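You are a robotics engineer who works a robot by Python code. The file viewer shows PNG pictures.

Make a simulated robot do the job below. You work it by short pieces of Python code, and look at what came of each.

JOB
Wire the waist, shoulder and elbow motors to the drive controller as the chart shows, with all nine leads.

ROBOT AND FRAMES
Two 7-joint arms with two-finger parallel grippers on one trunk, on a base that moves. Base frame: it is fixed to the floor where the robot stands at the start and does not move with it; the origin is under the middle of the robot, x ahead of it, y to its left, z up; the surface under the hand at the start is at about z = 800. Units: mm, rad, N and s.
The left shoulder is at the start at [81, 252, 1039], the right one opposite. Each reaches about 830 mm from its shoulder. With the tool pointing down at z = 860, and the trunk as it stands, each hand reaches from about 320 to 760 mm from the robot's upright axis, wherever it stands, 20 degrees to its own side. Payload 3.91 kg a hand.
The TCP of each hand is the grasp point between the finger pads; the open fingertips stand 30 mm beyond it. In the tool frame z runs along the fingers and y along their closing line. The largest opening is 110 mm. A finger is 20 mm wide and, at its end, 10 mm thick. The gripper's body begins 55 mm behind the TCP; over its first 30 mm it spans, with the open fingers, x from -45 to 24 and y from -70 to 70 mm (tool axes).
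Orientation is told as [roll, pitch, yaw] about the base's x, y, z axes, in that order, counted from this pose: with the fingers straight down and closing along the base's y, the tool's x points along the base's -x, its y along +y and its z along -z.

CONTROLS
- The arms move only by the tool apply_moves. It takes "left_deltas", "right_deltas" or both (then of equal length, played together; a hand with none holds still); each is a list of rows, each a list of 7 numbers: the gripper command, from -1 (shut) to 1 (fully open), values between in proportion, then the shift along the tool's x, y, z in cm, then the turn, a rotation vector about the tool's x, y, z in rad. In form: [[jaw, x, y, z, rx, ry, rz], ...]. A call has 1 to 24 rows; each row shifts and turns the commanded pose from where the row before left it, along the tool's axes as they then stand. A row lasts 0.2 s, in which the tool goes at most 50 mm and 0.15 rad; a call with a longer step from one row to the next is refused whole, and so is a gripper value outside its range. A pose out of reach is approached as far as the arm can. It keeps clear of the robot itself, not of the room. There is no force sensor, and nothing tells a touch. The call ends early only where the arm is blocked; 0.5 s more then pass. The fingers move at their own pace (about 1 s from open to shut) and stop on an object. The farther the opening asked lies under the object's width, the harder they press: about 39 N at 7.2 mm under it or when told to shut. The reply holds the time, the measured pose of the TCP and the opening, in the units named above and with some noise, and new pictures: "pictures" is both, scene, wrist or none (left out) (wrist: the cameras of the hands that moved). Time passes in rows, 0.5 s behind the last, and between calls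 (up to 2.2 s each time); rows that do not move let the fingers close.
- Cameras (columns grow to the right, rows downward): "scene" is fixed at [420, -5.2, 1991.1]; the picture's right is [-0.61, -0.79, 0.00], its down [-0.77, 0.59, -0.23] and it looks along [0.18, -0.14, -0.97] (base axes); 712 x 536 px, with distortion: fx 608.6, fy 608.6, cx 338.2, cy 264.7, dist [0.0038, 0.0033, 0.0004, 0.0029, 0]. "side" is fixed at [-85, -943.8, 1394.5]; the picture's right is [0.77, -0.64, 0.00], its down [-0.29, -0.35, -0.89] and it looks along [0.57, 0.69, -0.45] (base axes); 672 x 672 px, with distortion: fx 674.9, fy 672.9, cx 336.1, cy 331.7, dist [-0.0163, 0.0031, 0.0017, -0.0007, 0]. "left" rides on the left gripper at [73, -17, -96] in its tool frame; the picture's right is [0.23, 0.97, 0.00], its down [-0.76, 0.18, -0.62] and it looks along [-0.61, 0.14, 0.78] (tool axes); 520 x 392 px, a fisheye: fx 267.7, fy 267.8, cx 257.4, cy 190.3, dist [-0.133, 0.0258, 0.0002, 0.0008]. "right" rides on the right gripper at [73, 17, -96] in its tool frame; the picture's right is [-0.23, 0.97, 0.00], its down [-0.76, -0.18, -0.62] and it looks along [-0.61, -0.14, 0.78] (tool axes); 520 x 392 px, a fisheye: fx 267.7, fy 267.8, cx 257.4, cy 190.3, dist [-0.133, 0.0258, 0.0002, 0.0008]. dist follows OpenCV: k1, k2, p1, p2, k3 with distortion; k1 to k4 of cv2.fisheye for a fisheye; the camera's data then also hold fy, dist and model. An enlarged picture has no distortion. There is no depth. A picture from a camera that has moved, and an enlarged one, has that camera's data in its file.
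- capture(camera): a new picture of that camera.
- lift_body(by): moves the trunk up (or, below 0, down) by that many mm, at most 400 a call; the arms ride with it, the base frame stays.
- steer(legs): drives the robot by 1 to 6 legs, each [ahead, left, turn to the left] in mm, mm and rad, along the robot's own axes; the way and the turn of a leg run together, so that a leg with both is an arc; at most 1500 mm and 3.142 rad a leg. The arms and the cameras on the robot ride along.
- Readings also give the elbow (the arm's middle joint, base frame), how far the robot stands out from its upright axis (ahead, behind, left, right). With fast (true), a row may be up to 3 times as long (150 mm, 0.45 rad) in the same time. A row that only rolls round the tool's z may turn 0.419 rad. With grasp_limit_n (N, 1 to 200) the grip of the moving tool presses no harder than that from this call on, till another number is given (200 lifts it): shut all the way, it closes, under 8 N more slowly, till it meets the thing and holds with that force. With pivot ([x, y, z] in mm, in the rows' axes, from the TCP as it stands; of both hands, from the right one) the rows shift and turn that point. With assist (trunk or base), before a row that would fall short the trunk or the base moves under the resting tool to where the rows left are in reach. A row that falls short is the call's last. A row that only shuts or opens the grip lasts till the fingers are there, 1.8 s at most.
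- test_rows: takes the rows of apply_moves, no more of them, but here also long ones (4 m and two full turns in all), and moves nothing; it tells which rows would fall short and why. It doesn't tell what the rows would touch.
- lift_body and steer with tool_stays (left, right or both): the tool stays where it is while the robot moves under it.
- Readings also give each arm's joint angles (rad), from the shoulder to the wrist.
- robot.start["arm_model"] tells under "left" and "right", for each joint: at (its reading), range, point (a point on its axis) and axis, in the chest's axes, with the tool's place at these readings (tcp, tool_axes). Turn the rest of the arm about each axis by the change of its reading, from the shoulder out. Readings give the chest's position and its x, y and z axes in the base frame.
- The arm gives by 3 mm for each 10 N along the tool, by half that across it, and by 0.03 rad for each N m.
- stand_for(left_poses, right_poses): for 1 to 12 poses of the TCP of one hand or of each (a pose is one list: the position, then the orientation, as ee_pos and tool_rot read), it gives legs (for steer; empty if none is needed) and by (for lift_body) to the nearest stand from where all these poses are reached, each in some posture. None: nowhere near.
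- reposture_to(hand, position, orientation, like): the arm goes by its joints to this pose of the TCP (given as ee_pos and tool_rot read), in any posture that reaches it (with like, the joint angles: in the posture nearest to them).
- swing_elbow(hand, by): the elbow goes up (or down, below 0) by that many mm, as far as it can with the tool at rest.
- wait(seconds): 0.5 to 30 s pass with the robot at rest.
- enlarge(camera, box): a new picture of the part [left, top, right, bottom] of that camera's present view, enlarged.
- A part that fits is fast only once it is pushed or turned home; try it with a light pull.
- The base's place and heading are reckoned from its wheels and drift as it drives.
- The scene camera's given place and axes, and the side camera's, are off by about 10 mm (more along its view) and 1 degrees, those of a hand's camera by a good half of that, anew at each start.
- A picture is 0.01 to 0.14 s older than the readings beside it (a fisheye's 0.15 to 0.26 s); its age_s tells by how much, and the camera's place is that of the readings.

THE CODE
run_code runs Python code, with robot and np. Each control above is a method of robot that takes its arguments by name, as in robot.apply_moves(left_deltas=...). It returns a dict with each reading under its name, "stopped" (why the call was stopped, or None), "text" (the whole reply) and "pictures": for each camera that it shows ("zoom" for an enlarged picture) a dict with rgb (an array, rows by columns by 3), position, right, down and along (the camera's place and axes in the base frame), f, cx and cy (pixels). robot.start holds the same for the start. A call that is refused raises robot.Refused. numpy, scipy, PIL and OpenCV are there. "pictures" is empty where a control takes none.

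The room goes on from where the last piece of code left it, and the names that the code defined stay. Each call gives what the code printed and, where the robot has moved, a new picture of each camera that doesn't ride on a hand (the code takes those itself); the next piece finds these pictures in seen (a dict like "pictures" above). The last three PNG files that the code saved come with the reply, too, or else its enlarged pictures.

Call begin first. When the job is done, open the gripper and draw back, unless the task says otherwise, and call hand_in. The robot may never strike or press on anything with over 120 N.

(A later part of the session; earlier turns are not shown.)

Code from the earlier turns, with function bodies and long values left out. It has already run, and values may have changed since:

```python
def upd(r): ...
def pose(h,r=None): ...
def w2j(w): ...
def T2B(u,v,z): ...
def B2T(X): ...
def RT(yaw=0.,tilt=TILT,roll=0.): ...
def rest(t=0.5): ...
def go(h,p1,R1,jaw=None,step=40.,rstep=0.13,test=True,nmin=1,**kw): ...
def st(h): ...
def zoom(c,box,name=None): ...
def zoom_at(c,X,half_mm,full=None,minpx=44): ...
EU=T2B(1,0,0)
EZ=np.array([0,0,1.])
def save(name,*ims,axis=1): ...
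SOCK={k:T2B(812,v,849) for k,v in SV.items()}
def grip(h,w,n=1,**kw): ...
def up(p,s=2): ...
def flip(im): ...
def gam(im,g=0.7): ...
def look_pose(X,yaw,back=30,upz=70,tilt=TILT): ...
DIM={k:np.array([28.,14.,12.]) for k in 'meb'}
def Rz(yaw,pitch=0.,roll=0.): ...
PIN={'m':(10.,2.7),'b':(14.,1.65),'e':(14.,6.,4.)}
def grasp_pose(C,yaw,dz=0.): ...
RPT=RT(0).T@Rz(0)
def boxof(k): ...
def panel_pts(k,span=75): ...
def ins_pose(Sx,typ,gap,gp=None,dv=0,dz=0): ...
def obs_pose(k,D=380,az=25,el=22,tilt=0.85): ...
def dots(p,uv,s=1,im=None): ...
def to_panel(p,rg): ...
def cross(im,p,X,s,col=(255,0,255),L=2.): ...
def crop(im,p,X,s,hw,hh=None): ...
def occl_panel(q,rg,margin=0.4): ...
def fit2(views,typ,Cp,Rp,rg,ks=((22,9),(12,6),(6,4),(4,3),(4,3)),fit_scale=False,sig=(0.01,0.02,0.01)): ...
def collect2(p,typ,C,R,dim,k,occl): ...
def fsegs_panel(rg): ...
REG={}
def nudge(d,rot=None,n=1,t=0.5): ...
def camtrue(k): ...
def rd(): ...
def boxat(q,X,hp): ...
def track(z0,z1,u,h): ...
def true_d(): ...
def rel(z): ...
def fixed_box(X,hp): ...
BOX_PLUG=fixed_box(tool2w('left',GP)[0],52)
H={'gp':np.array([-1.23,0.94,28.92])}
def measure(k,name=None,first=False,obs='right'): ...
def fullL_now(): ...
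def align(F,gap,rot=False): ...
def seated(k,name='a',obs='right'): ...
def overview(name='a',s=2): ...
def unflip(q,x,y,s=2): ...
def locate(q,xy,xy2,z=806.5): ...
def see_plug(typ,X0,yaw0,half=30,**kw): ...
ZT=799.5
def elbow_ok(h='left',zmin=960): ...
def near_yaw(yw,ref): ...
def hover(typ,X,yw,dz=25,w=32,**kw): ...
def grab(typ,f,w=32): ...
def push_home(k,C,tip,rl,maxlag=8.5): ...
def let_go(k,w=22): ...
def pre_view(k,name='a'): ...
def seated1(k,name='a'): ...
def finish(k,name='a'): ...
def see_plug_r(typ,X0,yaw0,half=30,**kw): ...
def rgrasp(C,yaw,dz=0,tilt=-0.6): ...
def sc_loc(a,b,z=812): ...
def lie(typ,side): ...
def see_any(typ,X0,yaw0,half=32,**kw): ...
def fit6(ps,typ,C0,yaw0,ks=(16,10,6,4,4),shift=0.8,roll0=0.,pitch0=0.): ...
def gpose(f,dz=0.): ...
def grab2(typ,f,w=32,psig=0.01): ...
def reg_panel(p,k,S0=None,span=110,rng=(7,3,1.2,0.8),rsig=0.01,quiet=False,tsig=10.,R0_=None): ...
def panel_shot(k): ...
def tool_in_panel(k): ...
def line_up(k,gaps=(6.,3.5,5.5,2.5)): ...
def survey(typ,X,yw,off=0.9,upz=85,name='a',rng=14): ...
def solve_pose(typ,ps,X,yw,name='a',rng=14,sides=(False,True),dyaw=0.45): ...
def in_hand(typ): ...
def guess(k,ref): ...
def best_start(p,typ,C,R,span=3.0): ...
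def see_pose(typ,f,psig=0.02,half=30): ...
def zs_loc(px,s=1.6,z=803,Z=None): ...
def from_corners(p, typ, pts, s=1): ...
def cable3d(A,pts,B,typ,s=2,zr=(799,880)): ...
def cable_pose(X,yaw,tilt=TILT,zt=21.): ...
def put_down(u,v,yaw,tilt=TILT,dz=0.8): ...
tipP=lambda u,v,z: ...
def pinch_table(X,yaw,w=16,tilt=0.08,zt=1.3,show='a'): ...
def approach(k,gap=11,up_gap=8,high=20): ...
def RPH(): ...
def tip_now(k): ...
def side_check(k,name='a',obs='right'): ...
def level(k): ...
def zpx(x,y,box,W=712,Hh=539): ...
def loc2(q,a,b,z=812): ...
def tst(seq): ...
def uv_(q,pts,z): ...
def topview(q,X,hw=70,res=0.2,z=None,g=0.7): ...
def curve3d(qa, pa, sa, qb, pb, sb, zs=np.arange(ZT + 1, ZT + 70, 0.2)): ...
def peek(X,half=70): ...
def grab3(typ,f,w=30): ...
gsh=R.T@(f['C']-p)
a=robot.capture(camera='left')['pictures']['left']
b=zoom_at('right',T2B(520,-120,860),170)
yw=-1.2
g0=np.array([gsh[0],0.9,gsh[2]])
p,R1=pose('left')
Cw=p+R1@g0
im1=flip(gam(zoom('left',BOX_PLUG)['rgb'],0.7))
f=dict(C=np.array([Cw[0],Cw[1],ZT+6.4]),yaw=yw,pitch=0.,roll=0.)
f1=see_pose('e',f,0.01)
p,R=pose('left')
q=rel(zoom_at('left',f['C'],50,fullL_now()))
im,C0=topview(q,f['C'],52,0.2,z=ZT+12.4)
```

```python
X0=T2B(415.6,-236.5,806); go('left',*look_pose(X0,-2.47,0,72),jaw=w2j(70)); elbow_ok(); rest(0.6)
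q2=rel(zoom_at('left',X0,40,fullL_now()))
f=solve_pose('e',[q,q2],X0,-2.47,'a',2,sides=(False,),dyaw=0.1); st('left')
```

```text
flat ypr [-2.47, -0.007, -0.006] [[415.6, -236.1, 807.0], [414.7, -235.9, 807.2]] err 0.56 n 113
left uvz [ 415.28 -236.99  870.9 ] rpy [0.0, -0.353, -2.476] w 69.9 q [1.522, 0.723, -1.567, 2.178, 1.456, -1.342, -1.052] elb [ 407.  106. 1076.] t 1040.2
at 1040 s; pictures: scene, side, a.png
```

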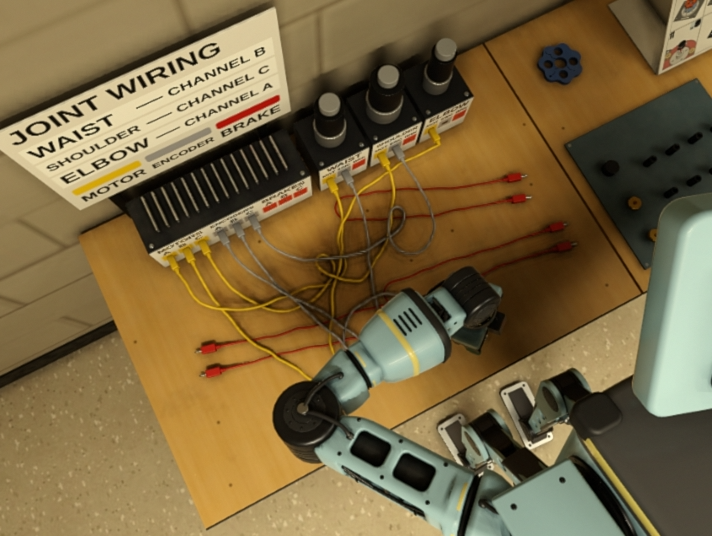

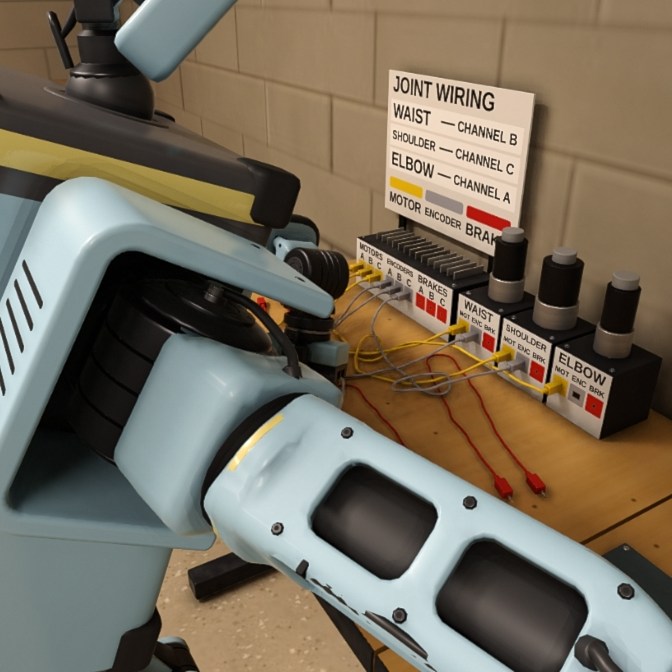

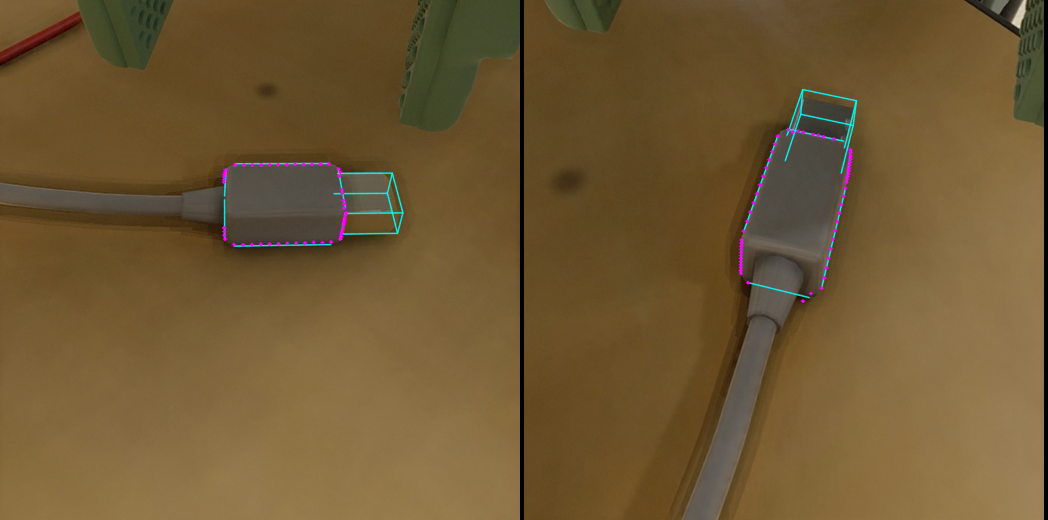

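```python
f['C'][2]=806.0; f['pitch']=0.; f['roll']=0.
ims=grab2('e',f,w=30); H['pitch']=0.012; save('a',*ims); st('left')
```

```text
plug [ 416.25 -235.81  805.41] ypr [-2.473, -0.002, -0.003] med 0.12 n 61
plug [ 414.05 -237.42  805.87] ypr [-2.475, -0.004, -0.007] med 0.09 n 63
plug [ 414.95 -237.04  807.85] ypr [-2.474, -0.003, -0.01] med 0.11 n 63
before closing, in tool [-0.75  0.63 29.08]
width 13.6
in hand [-0.9   0.95 29.03] shift [ 0.12 -0.    0.1 ] pitch -0.005 n 32 med 0.24
left uvz [ 422.79 -229.3   858.3 ] rpy [0.003, -0.341, -2.475] w 13.6 q [1.522, 0.737, -1.59, 2.155, 1.438, -1.323, -1.086] elb [ 405.  110. 1072.] t 1046.6
at 1047 s; pictures: scene, side, a.png
```

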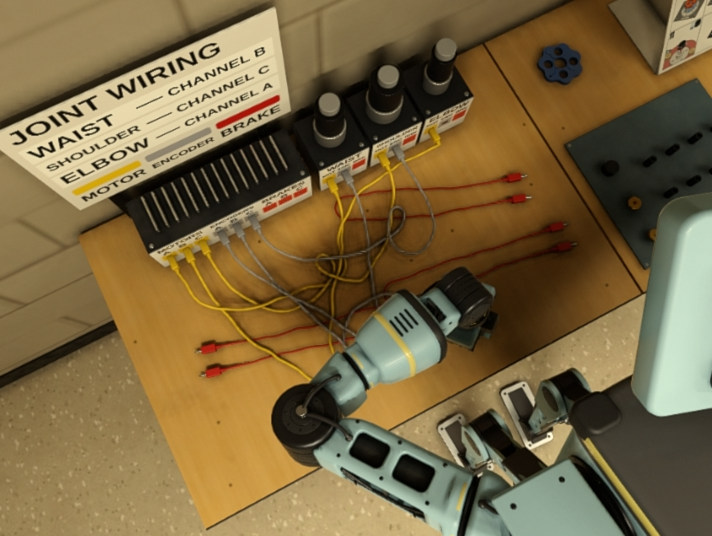

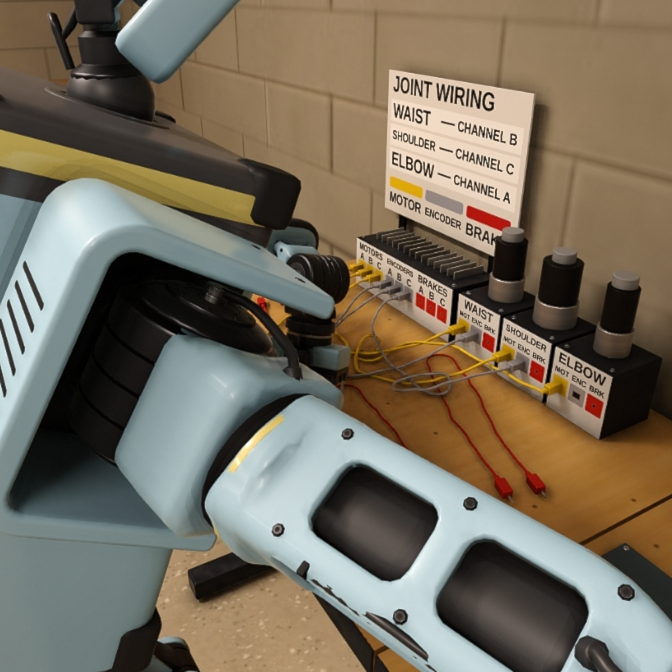

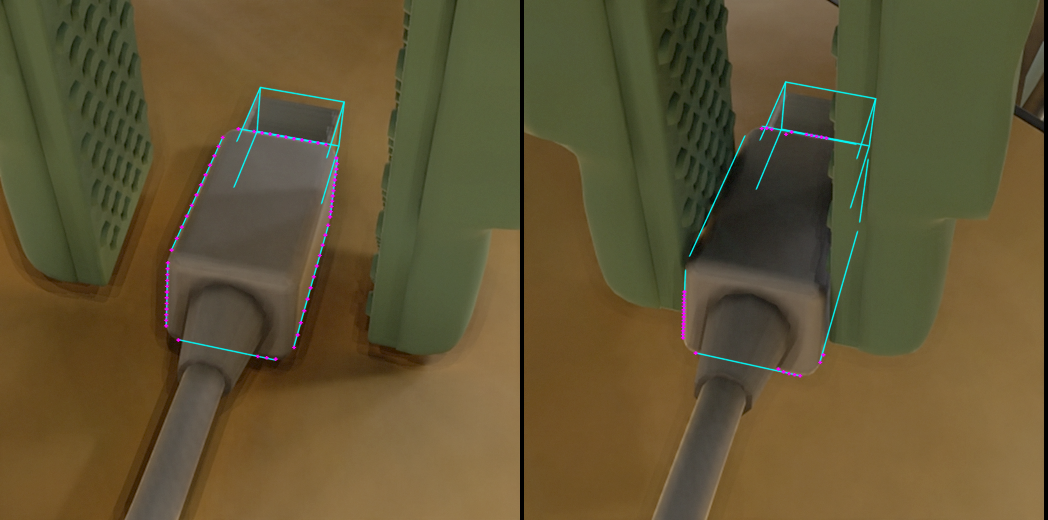

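```python
go('left',T2B(460,-250,960),RT(-1.8),step=20)
go('left',T2B(560,-300,1020),RT(-0.8),step=20); elbow_ok()
go('left',T2B(660,-350,1000),RT(-0.1),step=20); rest(0.6); st('left')
z=zoom('scene',[200,130,500,400],'z1'); z2=zoom('side',[300,200,620,520],'z2')
```

```text
left uvz [ 660.09 -348.25 1002.2 ] rpy [-0.002, -0.352, -0.106] w 13.6 q [1.801, 0.206, -1.401, 1.55, 1.098, -1.578, 1.194] elb [ 491.  -54. 1142.] t 1052.7
at 1053 s; pictures: scene, side, z1.png, z2.png
```

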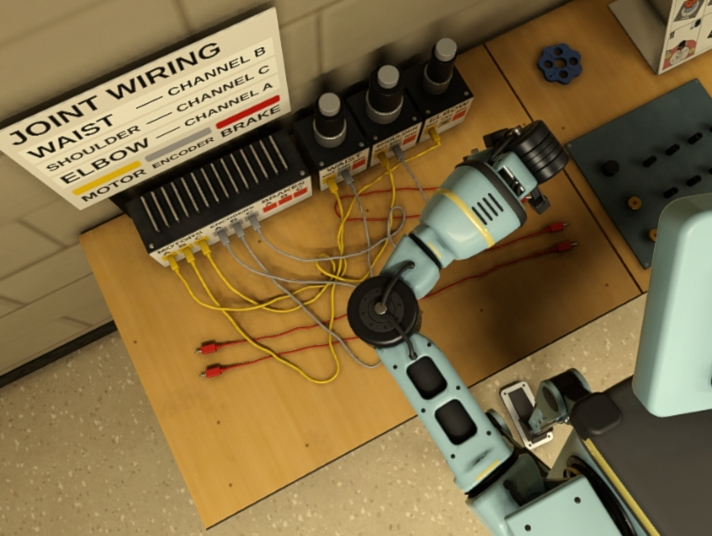

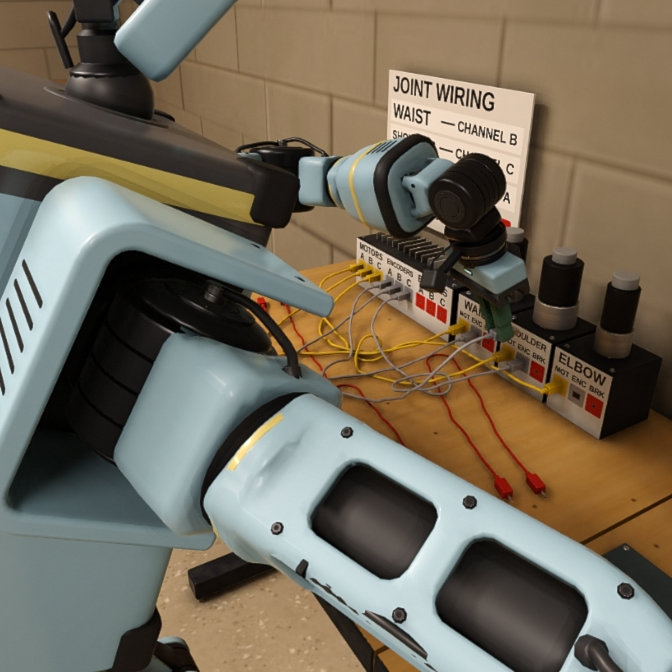

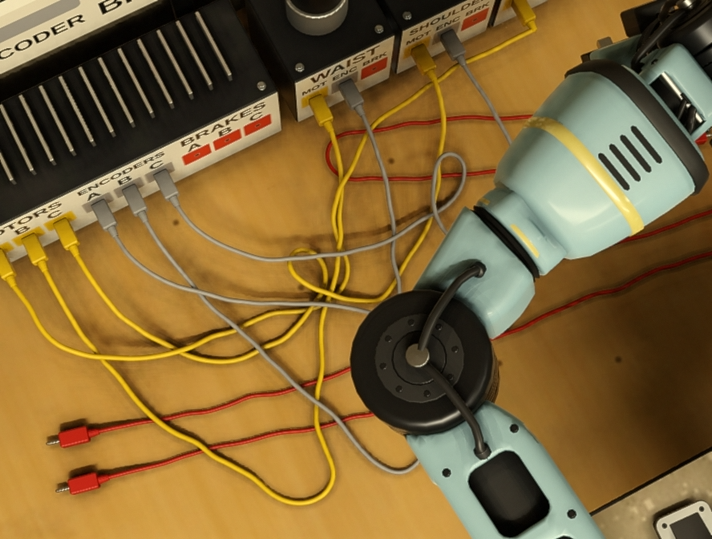

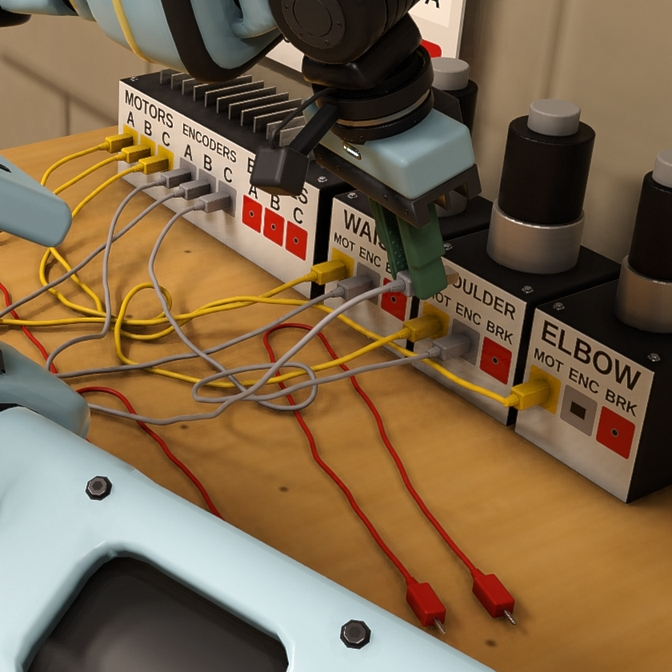

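```python
def approach(k,gap=11,up_gap=8,high=20,nmin=25):
    Sx=REG.get(('left',k),SOCK[k]); P,R=ins_pose(Sx,k[0],gap+up_gap,H['gp'])
    go('left',P+EZ*70-EU*30,R,step=25); elbow_ok(); go('left',P+EZ*high,R,step=15); rest(0.6); REG['left',k]=Sx
    rl=reg_panel(panel_shot(k),k,Sx,rng=(9,5,3,1.2,0.8),tsig=6); assert rl['n']>nmin and rl['med']<0.08; REG['left',k]=rl['S']
    R=rl['R']@RPT.T; P=rl['S']-rl['R'][:,0]*(DIM[k[0]][0]/2+PIN[k[0]][0]+gap)-R@H['gp']
    if up_gap>2: go('left',P+EZ*high*0.6,R,step=8)
    go('left',P,R,step=8); rest(0.6); st('left')
guess('eE','eS'); print(B2T(REG['left','eE'])); approach('eE',9); g=pre_view('eE','a'); print(H['gp'])
```

```text
[ 809.11 -380.79  848.35]
panel eE [ 809.44 -379.84  847.65] rot [-0.009, 0.006, 0.007] n 37 med 0.006 sd [0.19 0.1  0.16]
left uvz [ 762.32 -382.56  874.6 ] rpy [-0.014, -0.341, 0.009] w 13.6 q [1.663, -0.155, -1.45, 0.686, 1.005, -1.227, 0.906] elb [ 474. -175. 1099.] t 1058.1
tip [-6.36 -2.34 -3.17] 30 0.042
in hand [-0.84  0.95 28.96] shift [-0.08  0.    0.04] pitch 0.027 n 35 med 0.31
[-0.9   0.95 29.03]
at 1058 s; pictures: scene, side, a.png
```

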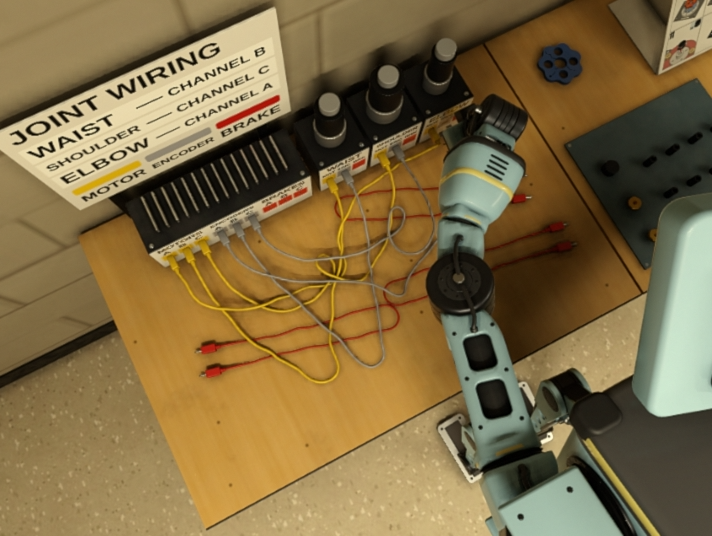

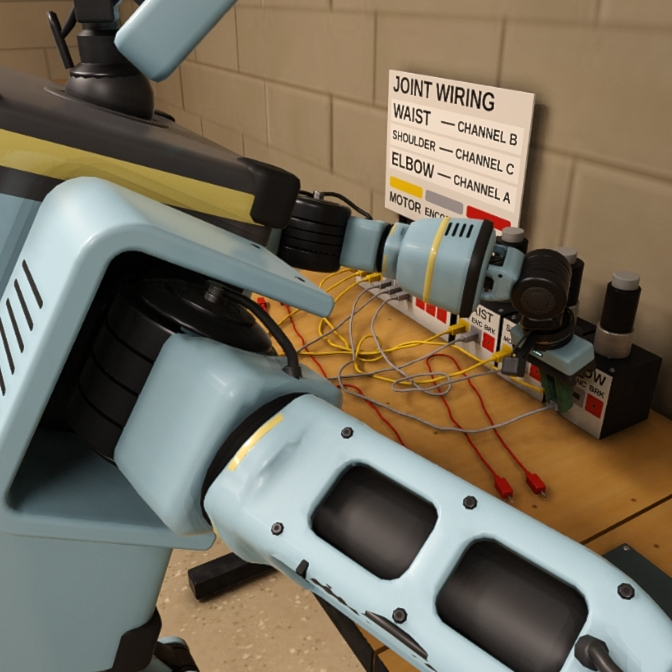

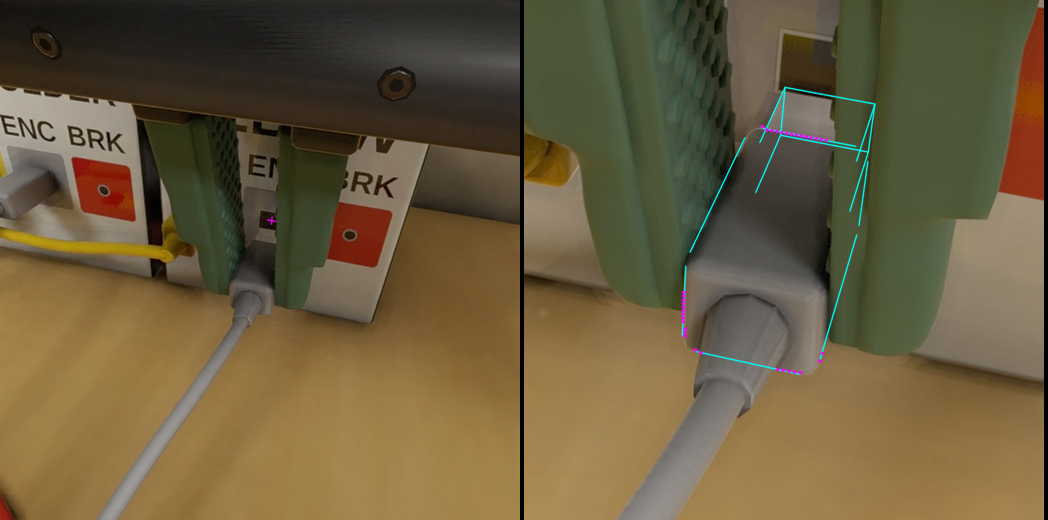

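```python
p,R=pose('left'); go('left',p+EZ*70-EU*45,R,step=15); rest(0.5)
upd(robot.lift_body(by=-100,tool_stays='left')); st('left'); st('right')
approach('eE',9); g=pre_view('eE','a')
```

```text
left uvz [ 716.39 -381.66  945.6 ] rpy [-0.014, -0.341, 0.009] w 13.6 q [2.047, 0.04, -1.33, 1.278, 1.119, -1.641, 1.175] elb [ 521. -107. 1067.] t 1062.3
right uvz [ 590.34 -700.05 1062.4 ] rpy [0.001, -0.696, 0.804] w 5.8 q [1.363, 1.227, -0.232, 2.005, 1.721, -1.538, -0.138] elb [ 293. -908. 1021.] t 1062.3
panel eE [ 810.25 -381.2   847.2 ] rot [-0.007, 0.006, 0.007] n 36 med 0.014 sd [0.14 0.06 0.11]
left uvz [ 764.51 -382.89  873.8 ] rpy [-0.007, -0.342, 0.01] w 13.6 q [1.955, -0.047, -1.37, 0.991, 1.037, -1.47, 1.025] elb [ 512. -137. 1032.] t 1066.7
tip [-6.02 -1.32 -2.56] 27 0.004
in hand [-0.92  0.95 29.09] shift [ 0.04  0.   -0.05] pitch 0.028 n 30 med 0.35
at 1067 s; pictures: scene, side, a.png
```

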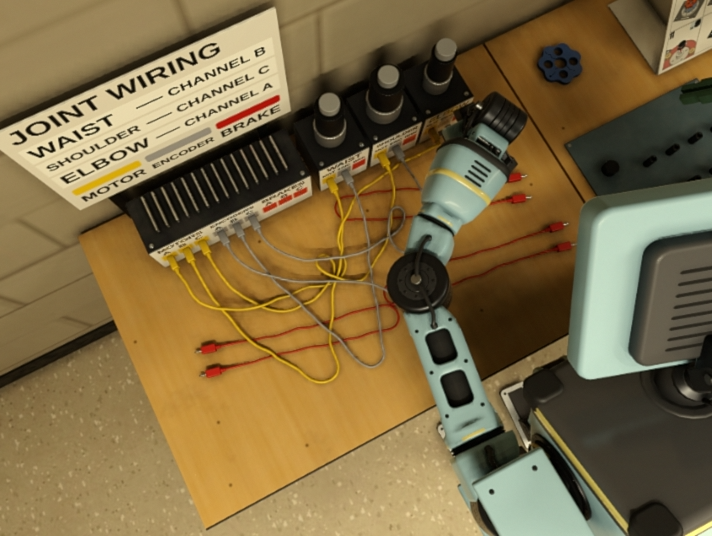

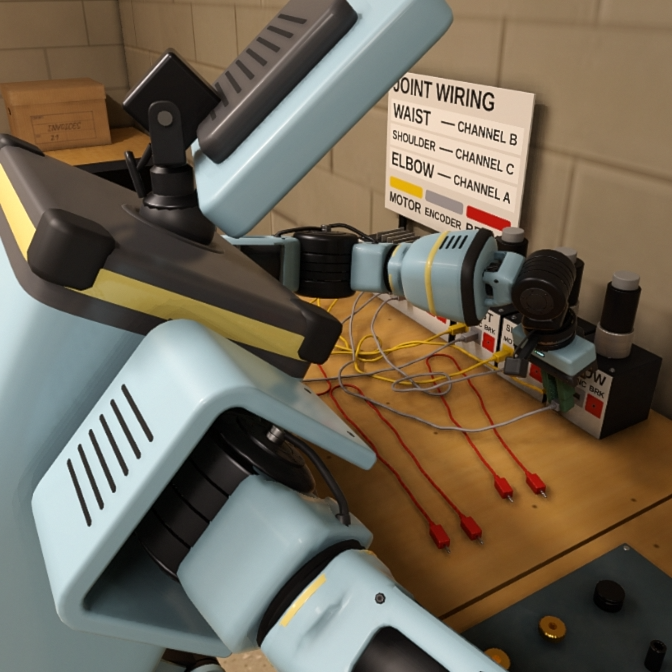

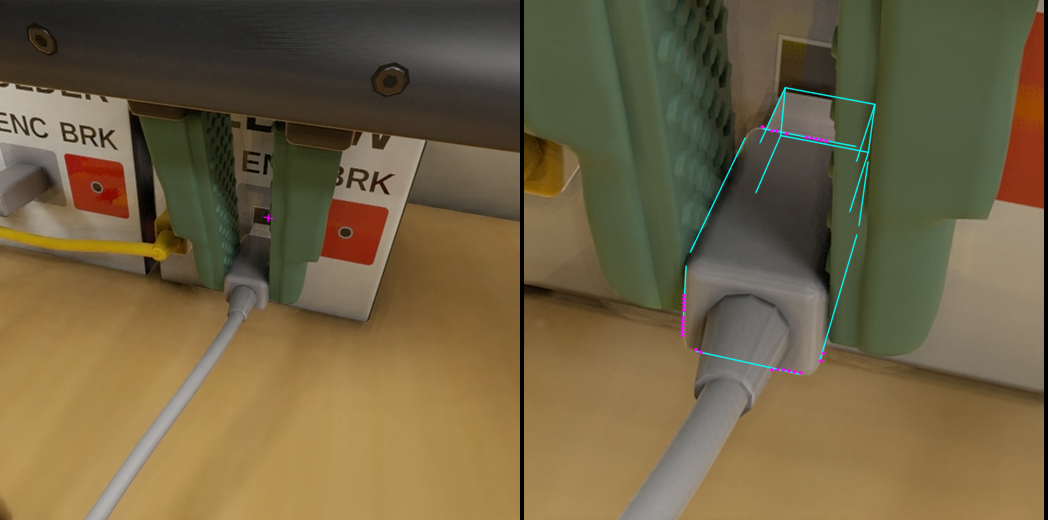

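```python
for i in range(3):
    C,tip,rl=tip_now('eE'); print(tip,rl['n'],rl['sd'],B2T(rl['S']))
print(rl.keys())
```

```text
[-5.92 -1.35 -2.57] 27 [0.74 0.29 0.46] [ 808.82 -380.44  848.73]
[-5.84 -1.39 -2.63] 27 [0.74 0.29 0.46] [ 808.74 -380.4   848.79]
[-5.23 -1.46 -2.97] 30 [0.22 0.13 0.17] [ 808.12 -380.31  849.17]
dict_keys(['S', 'R', 'uv', 'n', 'med', 'sd', 'p'])
at 1067 s; pictures: 2404_zoom.png, 2405_zoom.png, 2406_zoom.png
```

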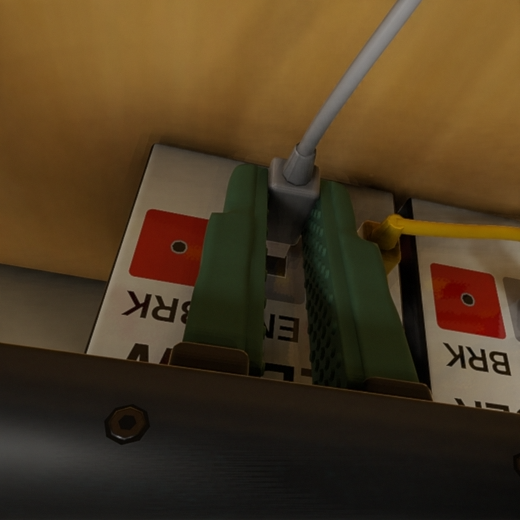

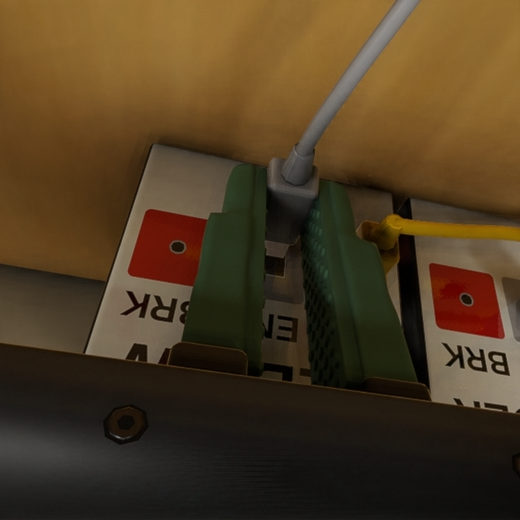

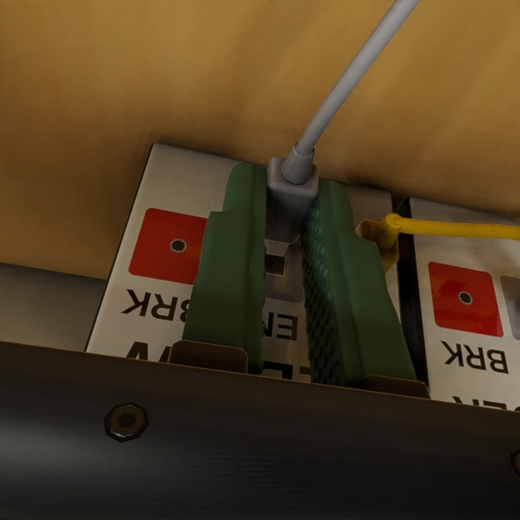

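```python
P,R=obs_pose('eE',D=360); print(B2T(P))
go('right',P+EZ*60,R,step=30); go('right',P,R,step=20); rest(0.6); st('right')
print([k for k in REG if k[0]=='right'])
if ('right','mE') in REG: REG['right','eE']=REG['right','mE']+SOCK['eE']-SOCK['mE']
side_check('eE','a')
```

```text
[ 730.44 -585.21  978.78]
right uvz [ 732.11 -586.67  979.3 ] rpy [0.003, -0.852, 1.133] w 5.8 q [1.51, 0.707, -0.496, 1.545, 1.536, -1.445, -0.59] elb [ 416. -800.  956.] t 1070.2
[('right', 'mB'), ('right', 'mW'), ('right', 'mA'), ('right', 'mE'), ('right', 'eW')]
tip [-5.87 -1.5  -2.74] px/mm 13.2
at 1070 s; pictures: scene, side, a.png
```

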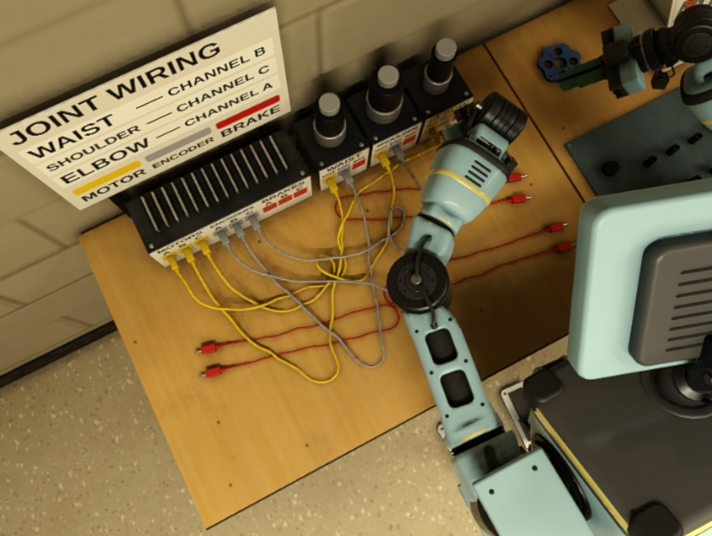

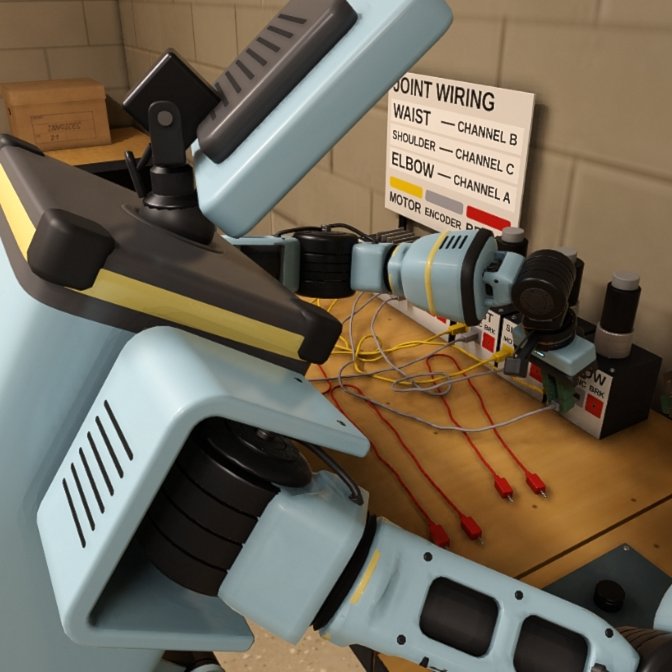

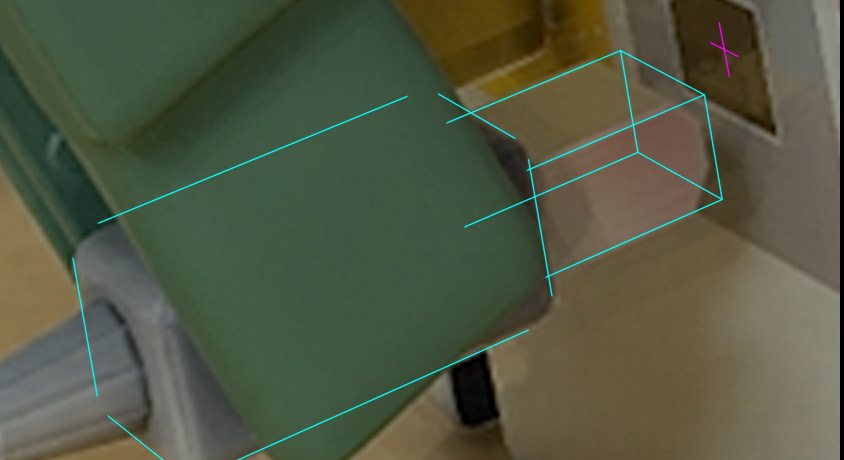

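```python
H['pitch']=0.018
C,tip,rl=tip_now('eE'); nudge(rl['R']@(np.array([-7,0,0])-tip),t=0.6)
level('eE'); lu=line_up('eE'); side_check('eE','a')
```

```text
tip [-2.73 -0.5   0.72] aim [-2.55 -0.1   0.14] spread [0.62 0.31 0.51] 36 sd [0.15 0.11 0.13]
tip [-2.66 -0.51  0.67] px/mm 13.2
at 1077 s; pictures: scene, side, a.png
```

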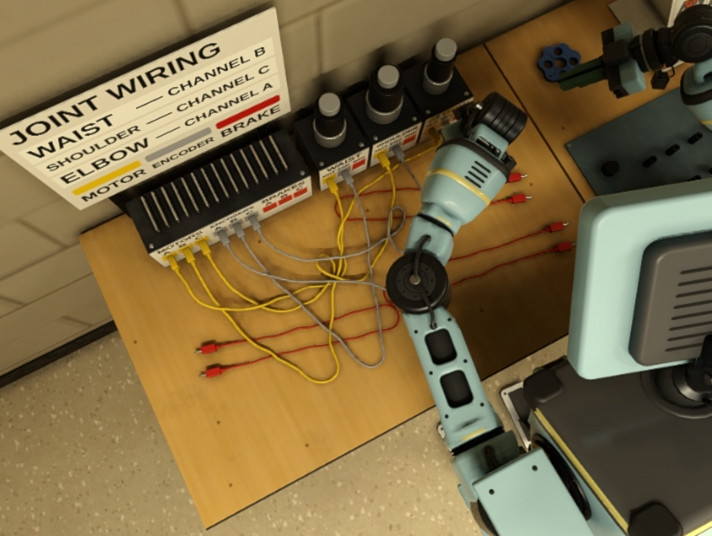

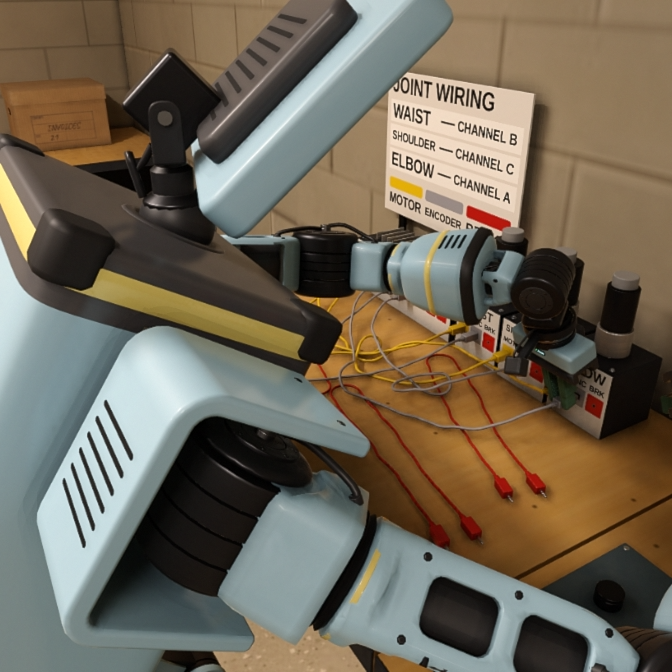

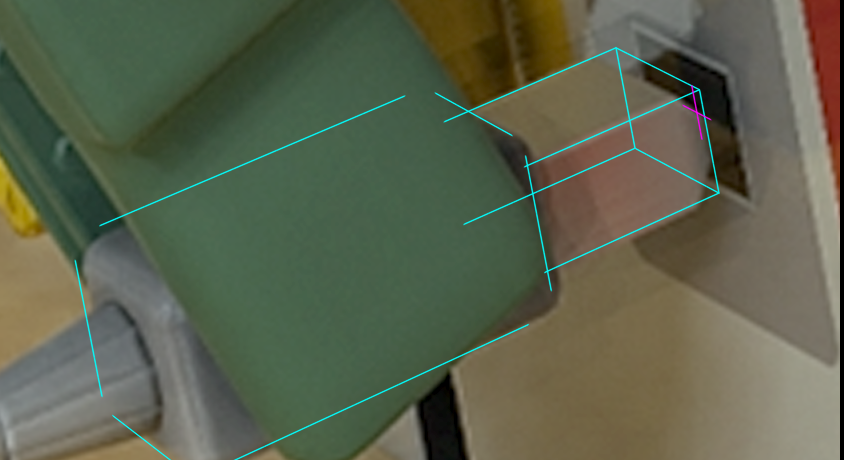

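```python
C,tip,rl=lu; tip=tip.copy(); tip[2]=0.0
ok=push_home('eE',C,tip,rl); print('home',ok)
if ok: let_go('eE'); im=seated1('eE',None); save('a',im,flip(zoom_at('right',REG['right','eE']-EU*14,45)['rgb']))
```

```text
push C [-25.28  -0.01   0.07] in 2.5 lag 0.5 pitch -0.36
  push C [-23.59  -0.13   0.13] in 4.2 lag 2.3 pitch -0.358
  push C [-20.75  -0.07   0.32] in 7.1 lag 2.9 pitch -0.357
  push C [-18.97  -0.48   0.38] in 8.9 lag 4.6 pitch -0.348
  push C [-14.7   -0.09   0.43] in 13.1 lag 3.9 pitch -0.351
  push C [-14.61  -0.22   0.5 ] in 13.2 lag 5.8 pitch -0.348
  push C [-14.53  -0.26   0.66] in 13.3 lag 7.7 pitch -0.342
  light pull C [-14.78   0.05   0.1 ] -0.369
home True
seated eE [-13.9   -0.31   0.  ] [-0.017, -0.259, 0.009] 53
at 1091 s; pictures: scene, side, a.png
```

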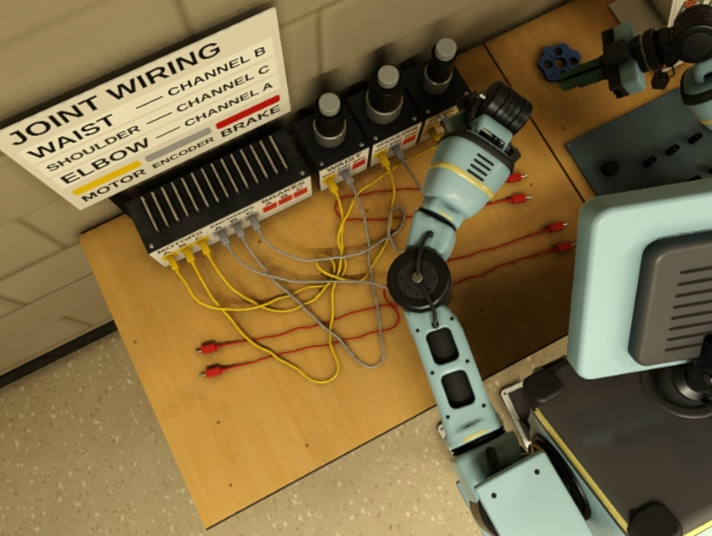

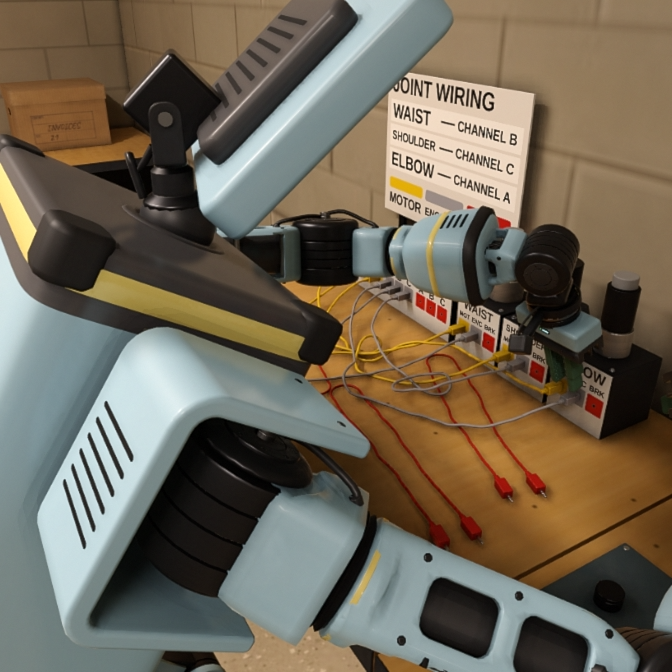

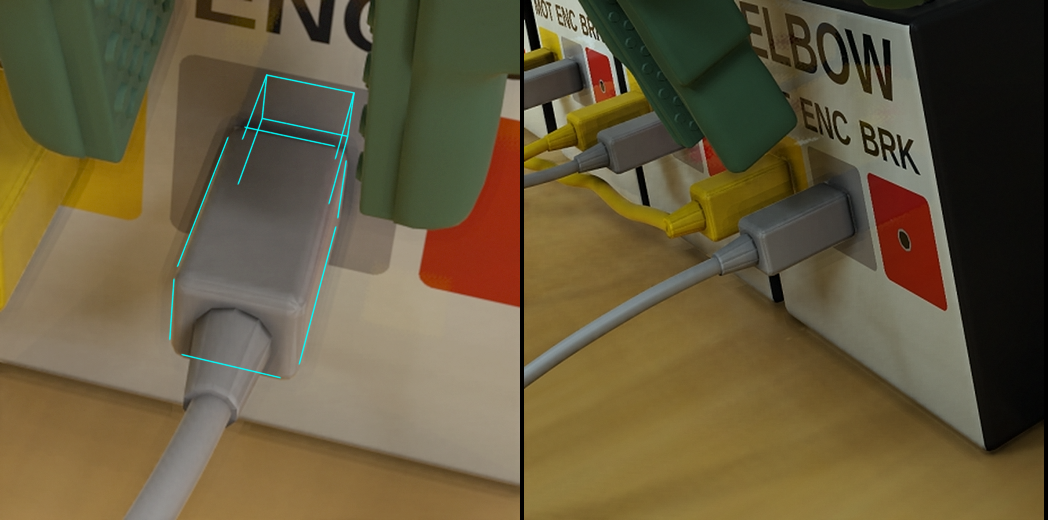

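```python
p,R=pose('left'); go('left',p+EZ*90-EU*40,R,step=30)
p,R=pose('right'); go('right',p+EZ*80-EU*40,R,step=30); go('right',T2B(590,-740,1100),RT(0.8,0.7),step=30)
go('left',T2B(600,200,1020),RT(0.0),jaw=w2j(60)); rest(0.5); st('left')
z=zoom('scene',[180,110,600,420],'z1'); z2=zoom('side',[300,240,620,560],'z2')
```

```text
left uvz [ 599.4   198.29 1020.4 ] rpy [-0.004, -0.348, -0.005] w 59.6 q [1.869, 1.463, -0.958, 1.698, 1.518, -1.602, 0.213] elb [ 248.  236. 1085.] t 1098.7
at 1099 s; pictures: scene, side, z1.png, z2.png
```

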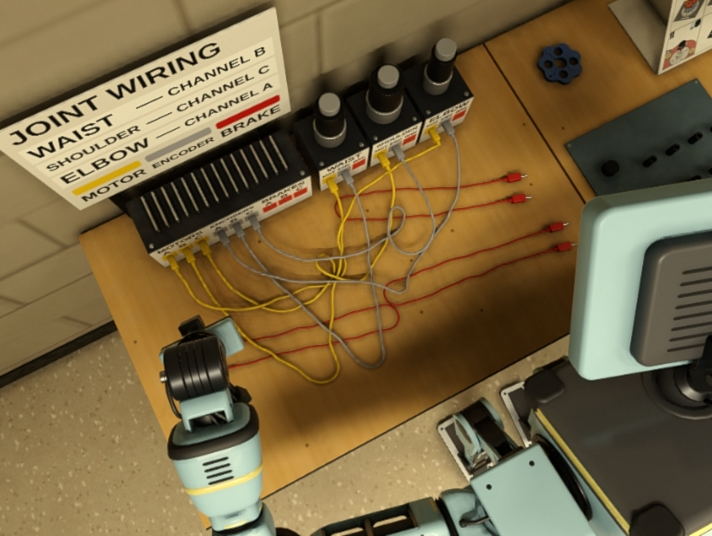

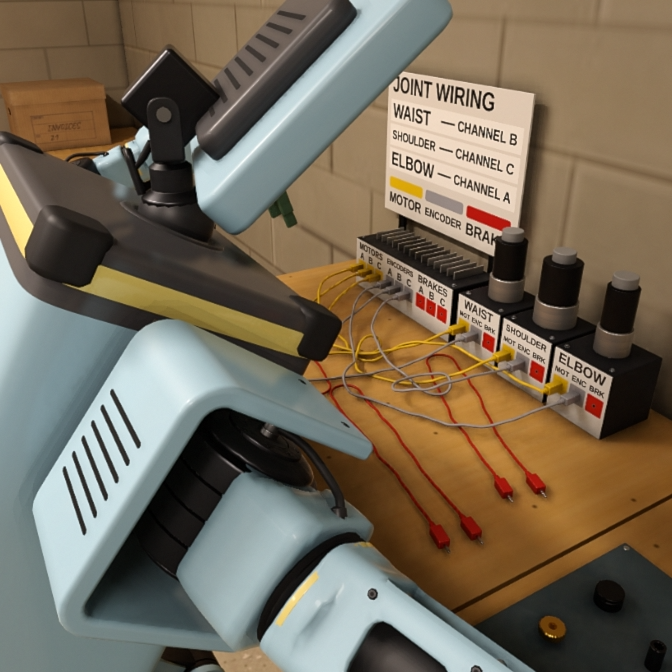

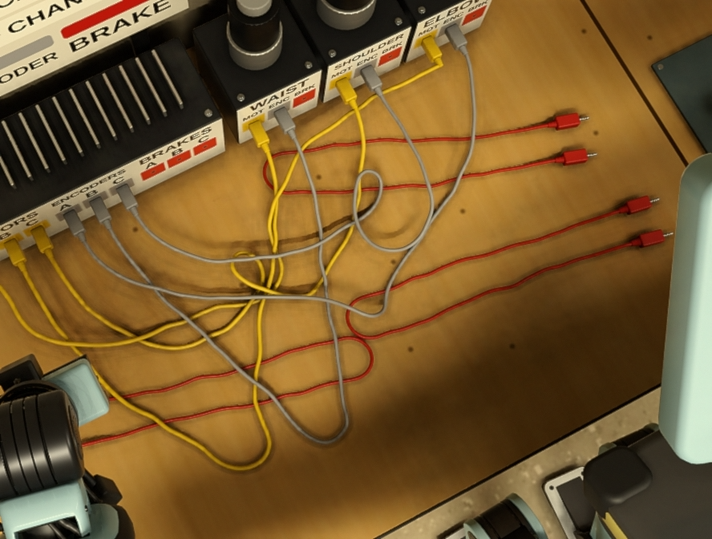

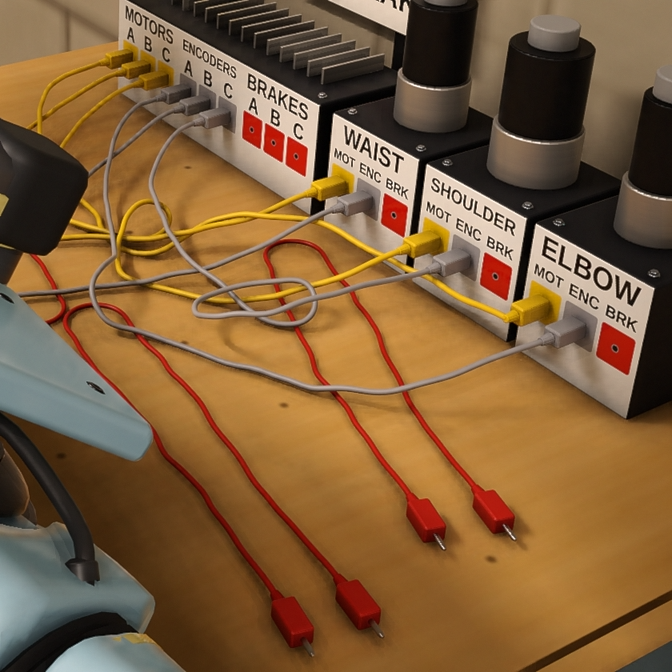

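```python
Xa,ya=loc2(z,(637,205),(662,199)); ya=near_yaw(ya,-1.7); print(B2T(Xa),ya)
go('left',T2B(560,-150,1020),RT(-0.6)); go('left',T2B(520,-420,980),RT(-0.95)); elbow_ok()
f=survey('b',Xa,ya,off=0.8,upz=85,name='a',rng=10); st('left')
```

```text
[ 517.4 -486.9  806. ] -1.813841881616577
flat ypr [-1.728, 0.012, 0.037] [[524.9, -487.0, 803.8], [524.2, -488.0, 804.0]] err 0.60 n 125
side ypr [-1.76, 0.056, -0.084] [[524.7, -486.6, 804.0], [524.6, -485.8, 805.2]] err 0.75 n 105
left uvz [ 517.84 -487.69  872.7 ] rpy [0.0, -0.352, -1.808] w 69.7 q [1.902, 0.012, -1.436, 1.642, 1.44, -1.37, -0.211] elb [ 514. -117. 1016.] t 1107.1
at 1107 s; pictures: scene, side, a.png
```

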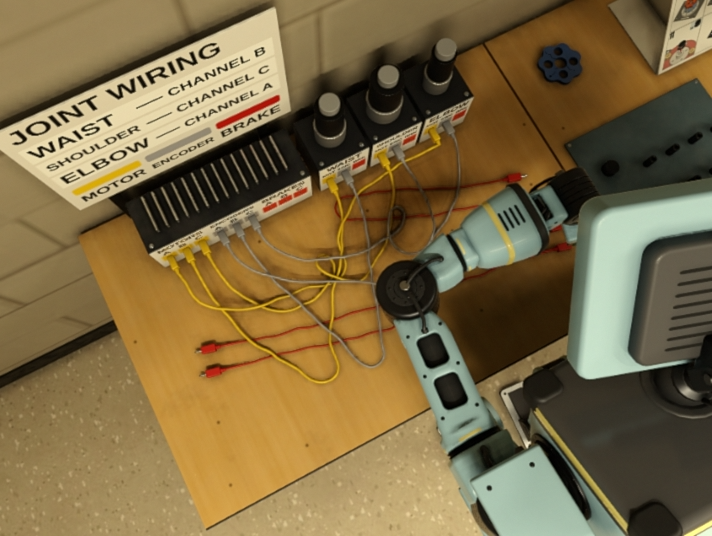

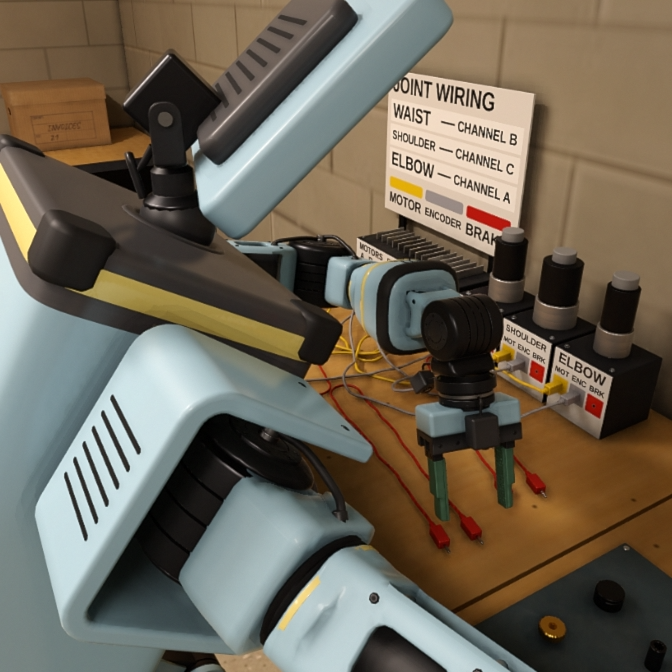

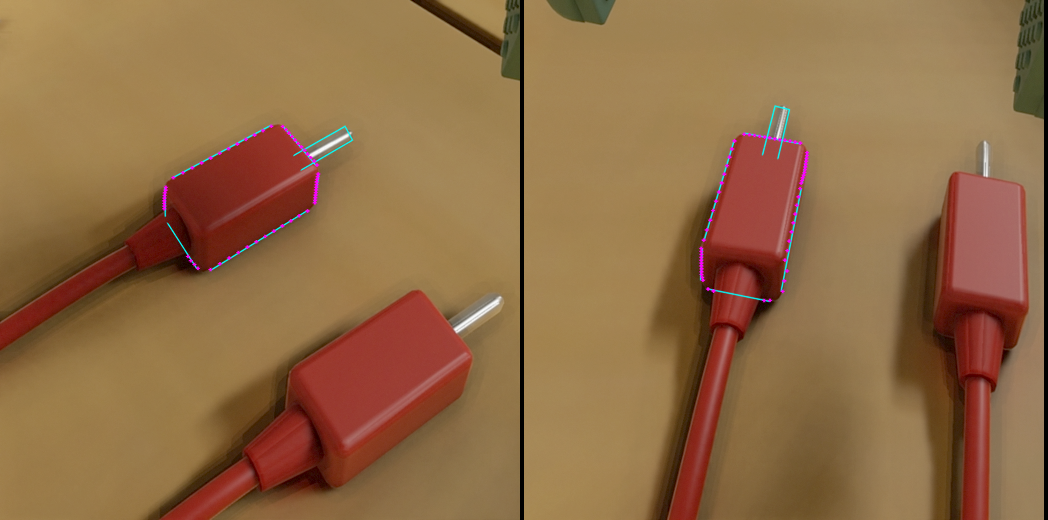

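```python
f['pitch']=0.; f['roll']=0.
d=f['C']-f['ps'][1]['position']; f['C']=f['C']+d*((804.8-f['C'][2])/d[2])*[0.5,0.5,1]
ims=grab2('b',f,w=28); H['pitch']=0.; save('a',*ims); st('left')
```

```text
plug [ 524.2  -488.13  804.71] ypr [-1.738, 0.003, -0.007] med 0.28 n 63
plug [ 524.47 -487.65  805.61] ypr [-1.739, 0.007, -0.009] med 0.30 n 59
plug [ 524.42 -488.41  805.58] ypr [-1.741, 0.009, -0.013] med 0.30 n 60
before closing, in tool [-0.27  0.63 28.66]
width 13.7
in hand [-0.42  0.95 28.7 ] shift [0.15 0.   0.02] pitch 0.002 n 41 med 0.28
left uvz [ 525.74 -477.6   856.7 ] rpy [-0.001, -0.356, -1.742] w 13.7 q [1.868, 0.045, -1.447, 1.656, 1.391, -1.351, -0.164] elb [ 509. -108. 1000.] t 1113.7
at 1114 s; pictures: scene, side, a.png
```

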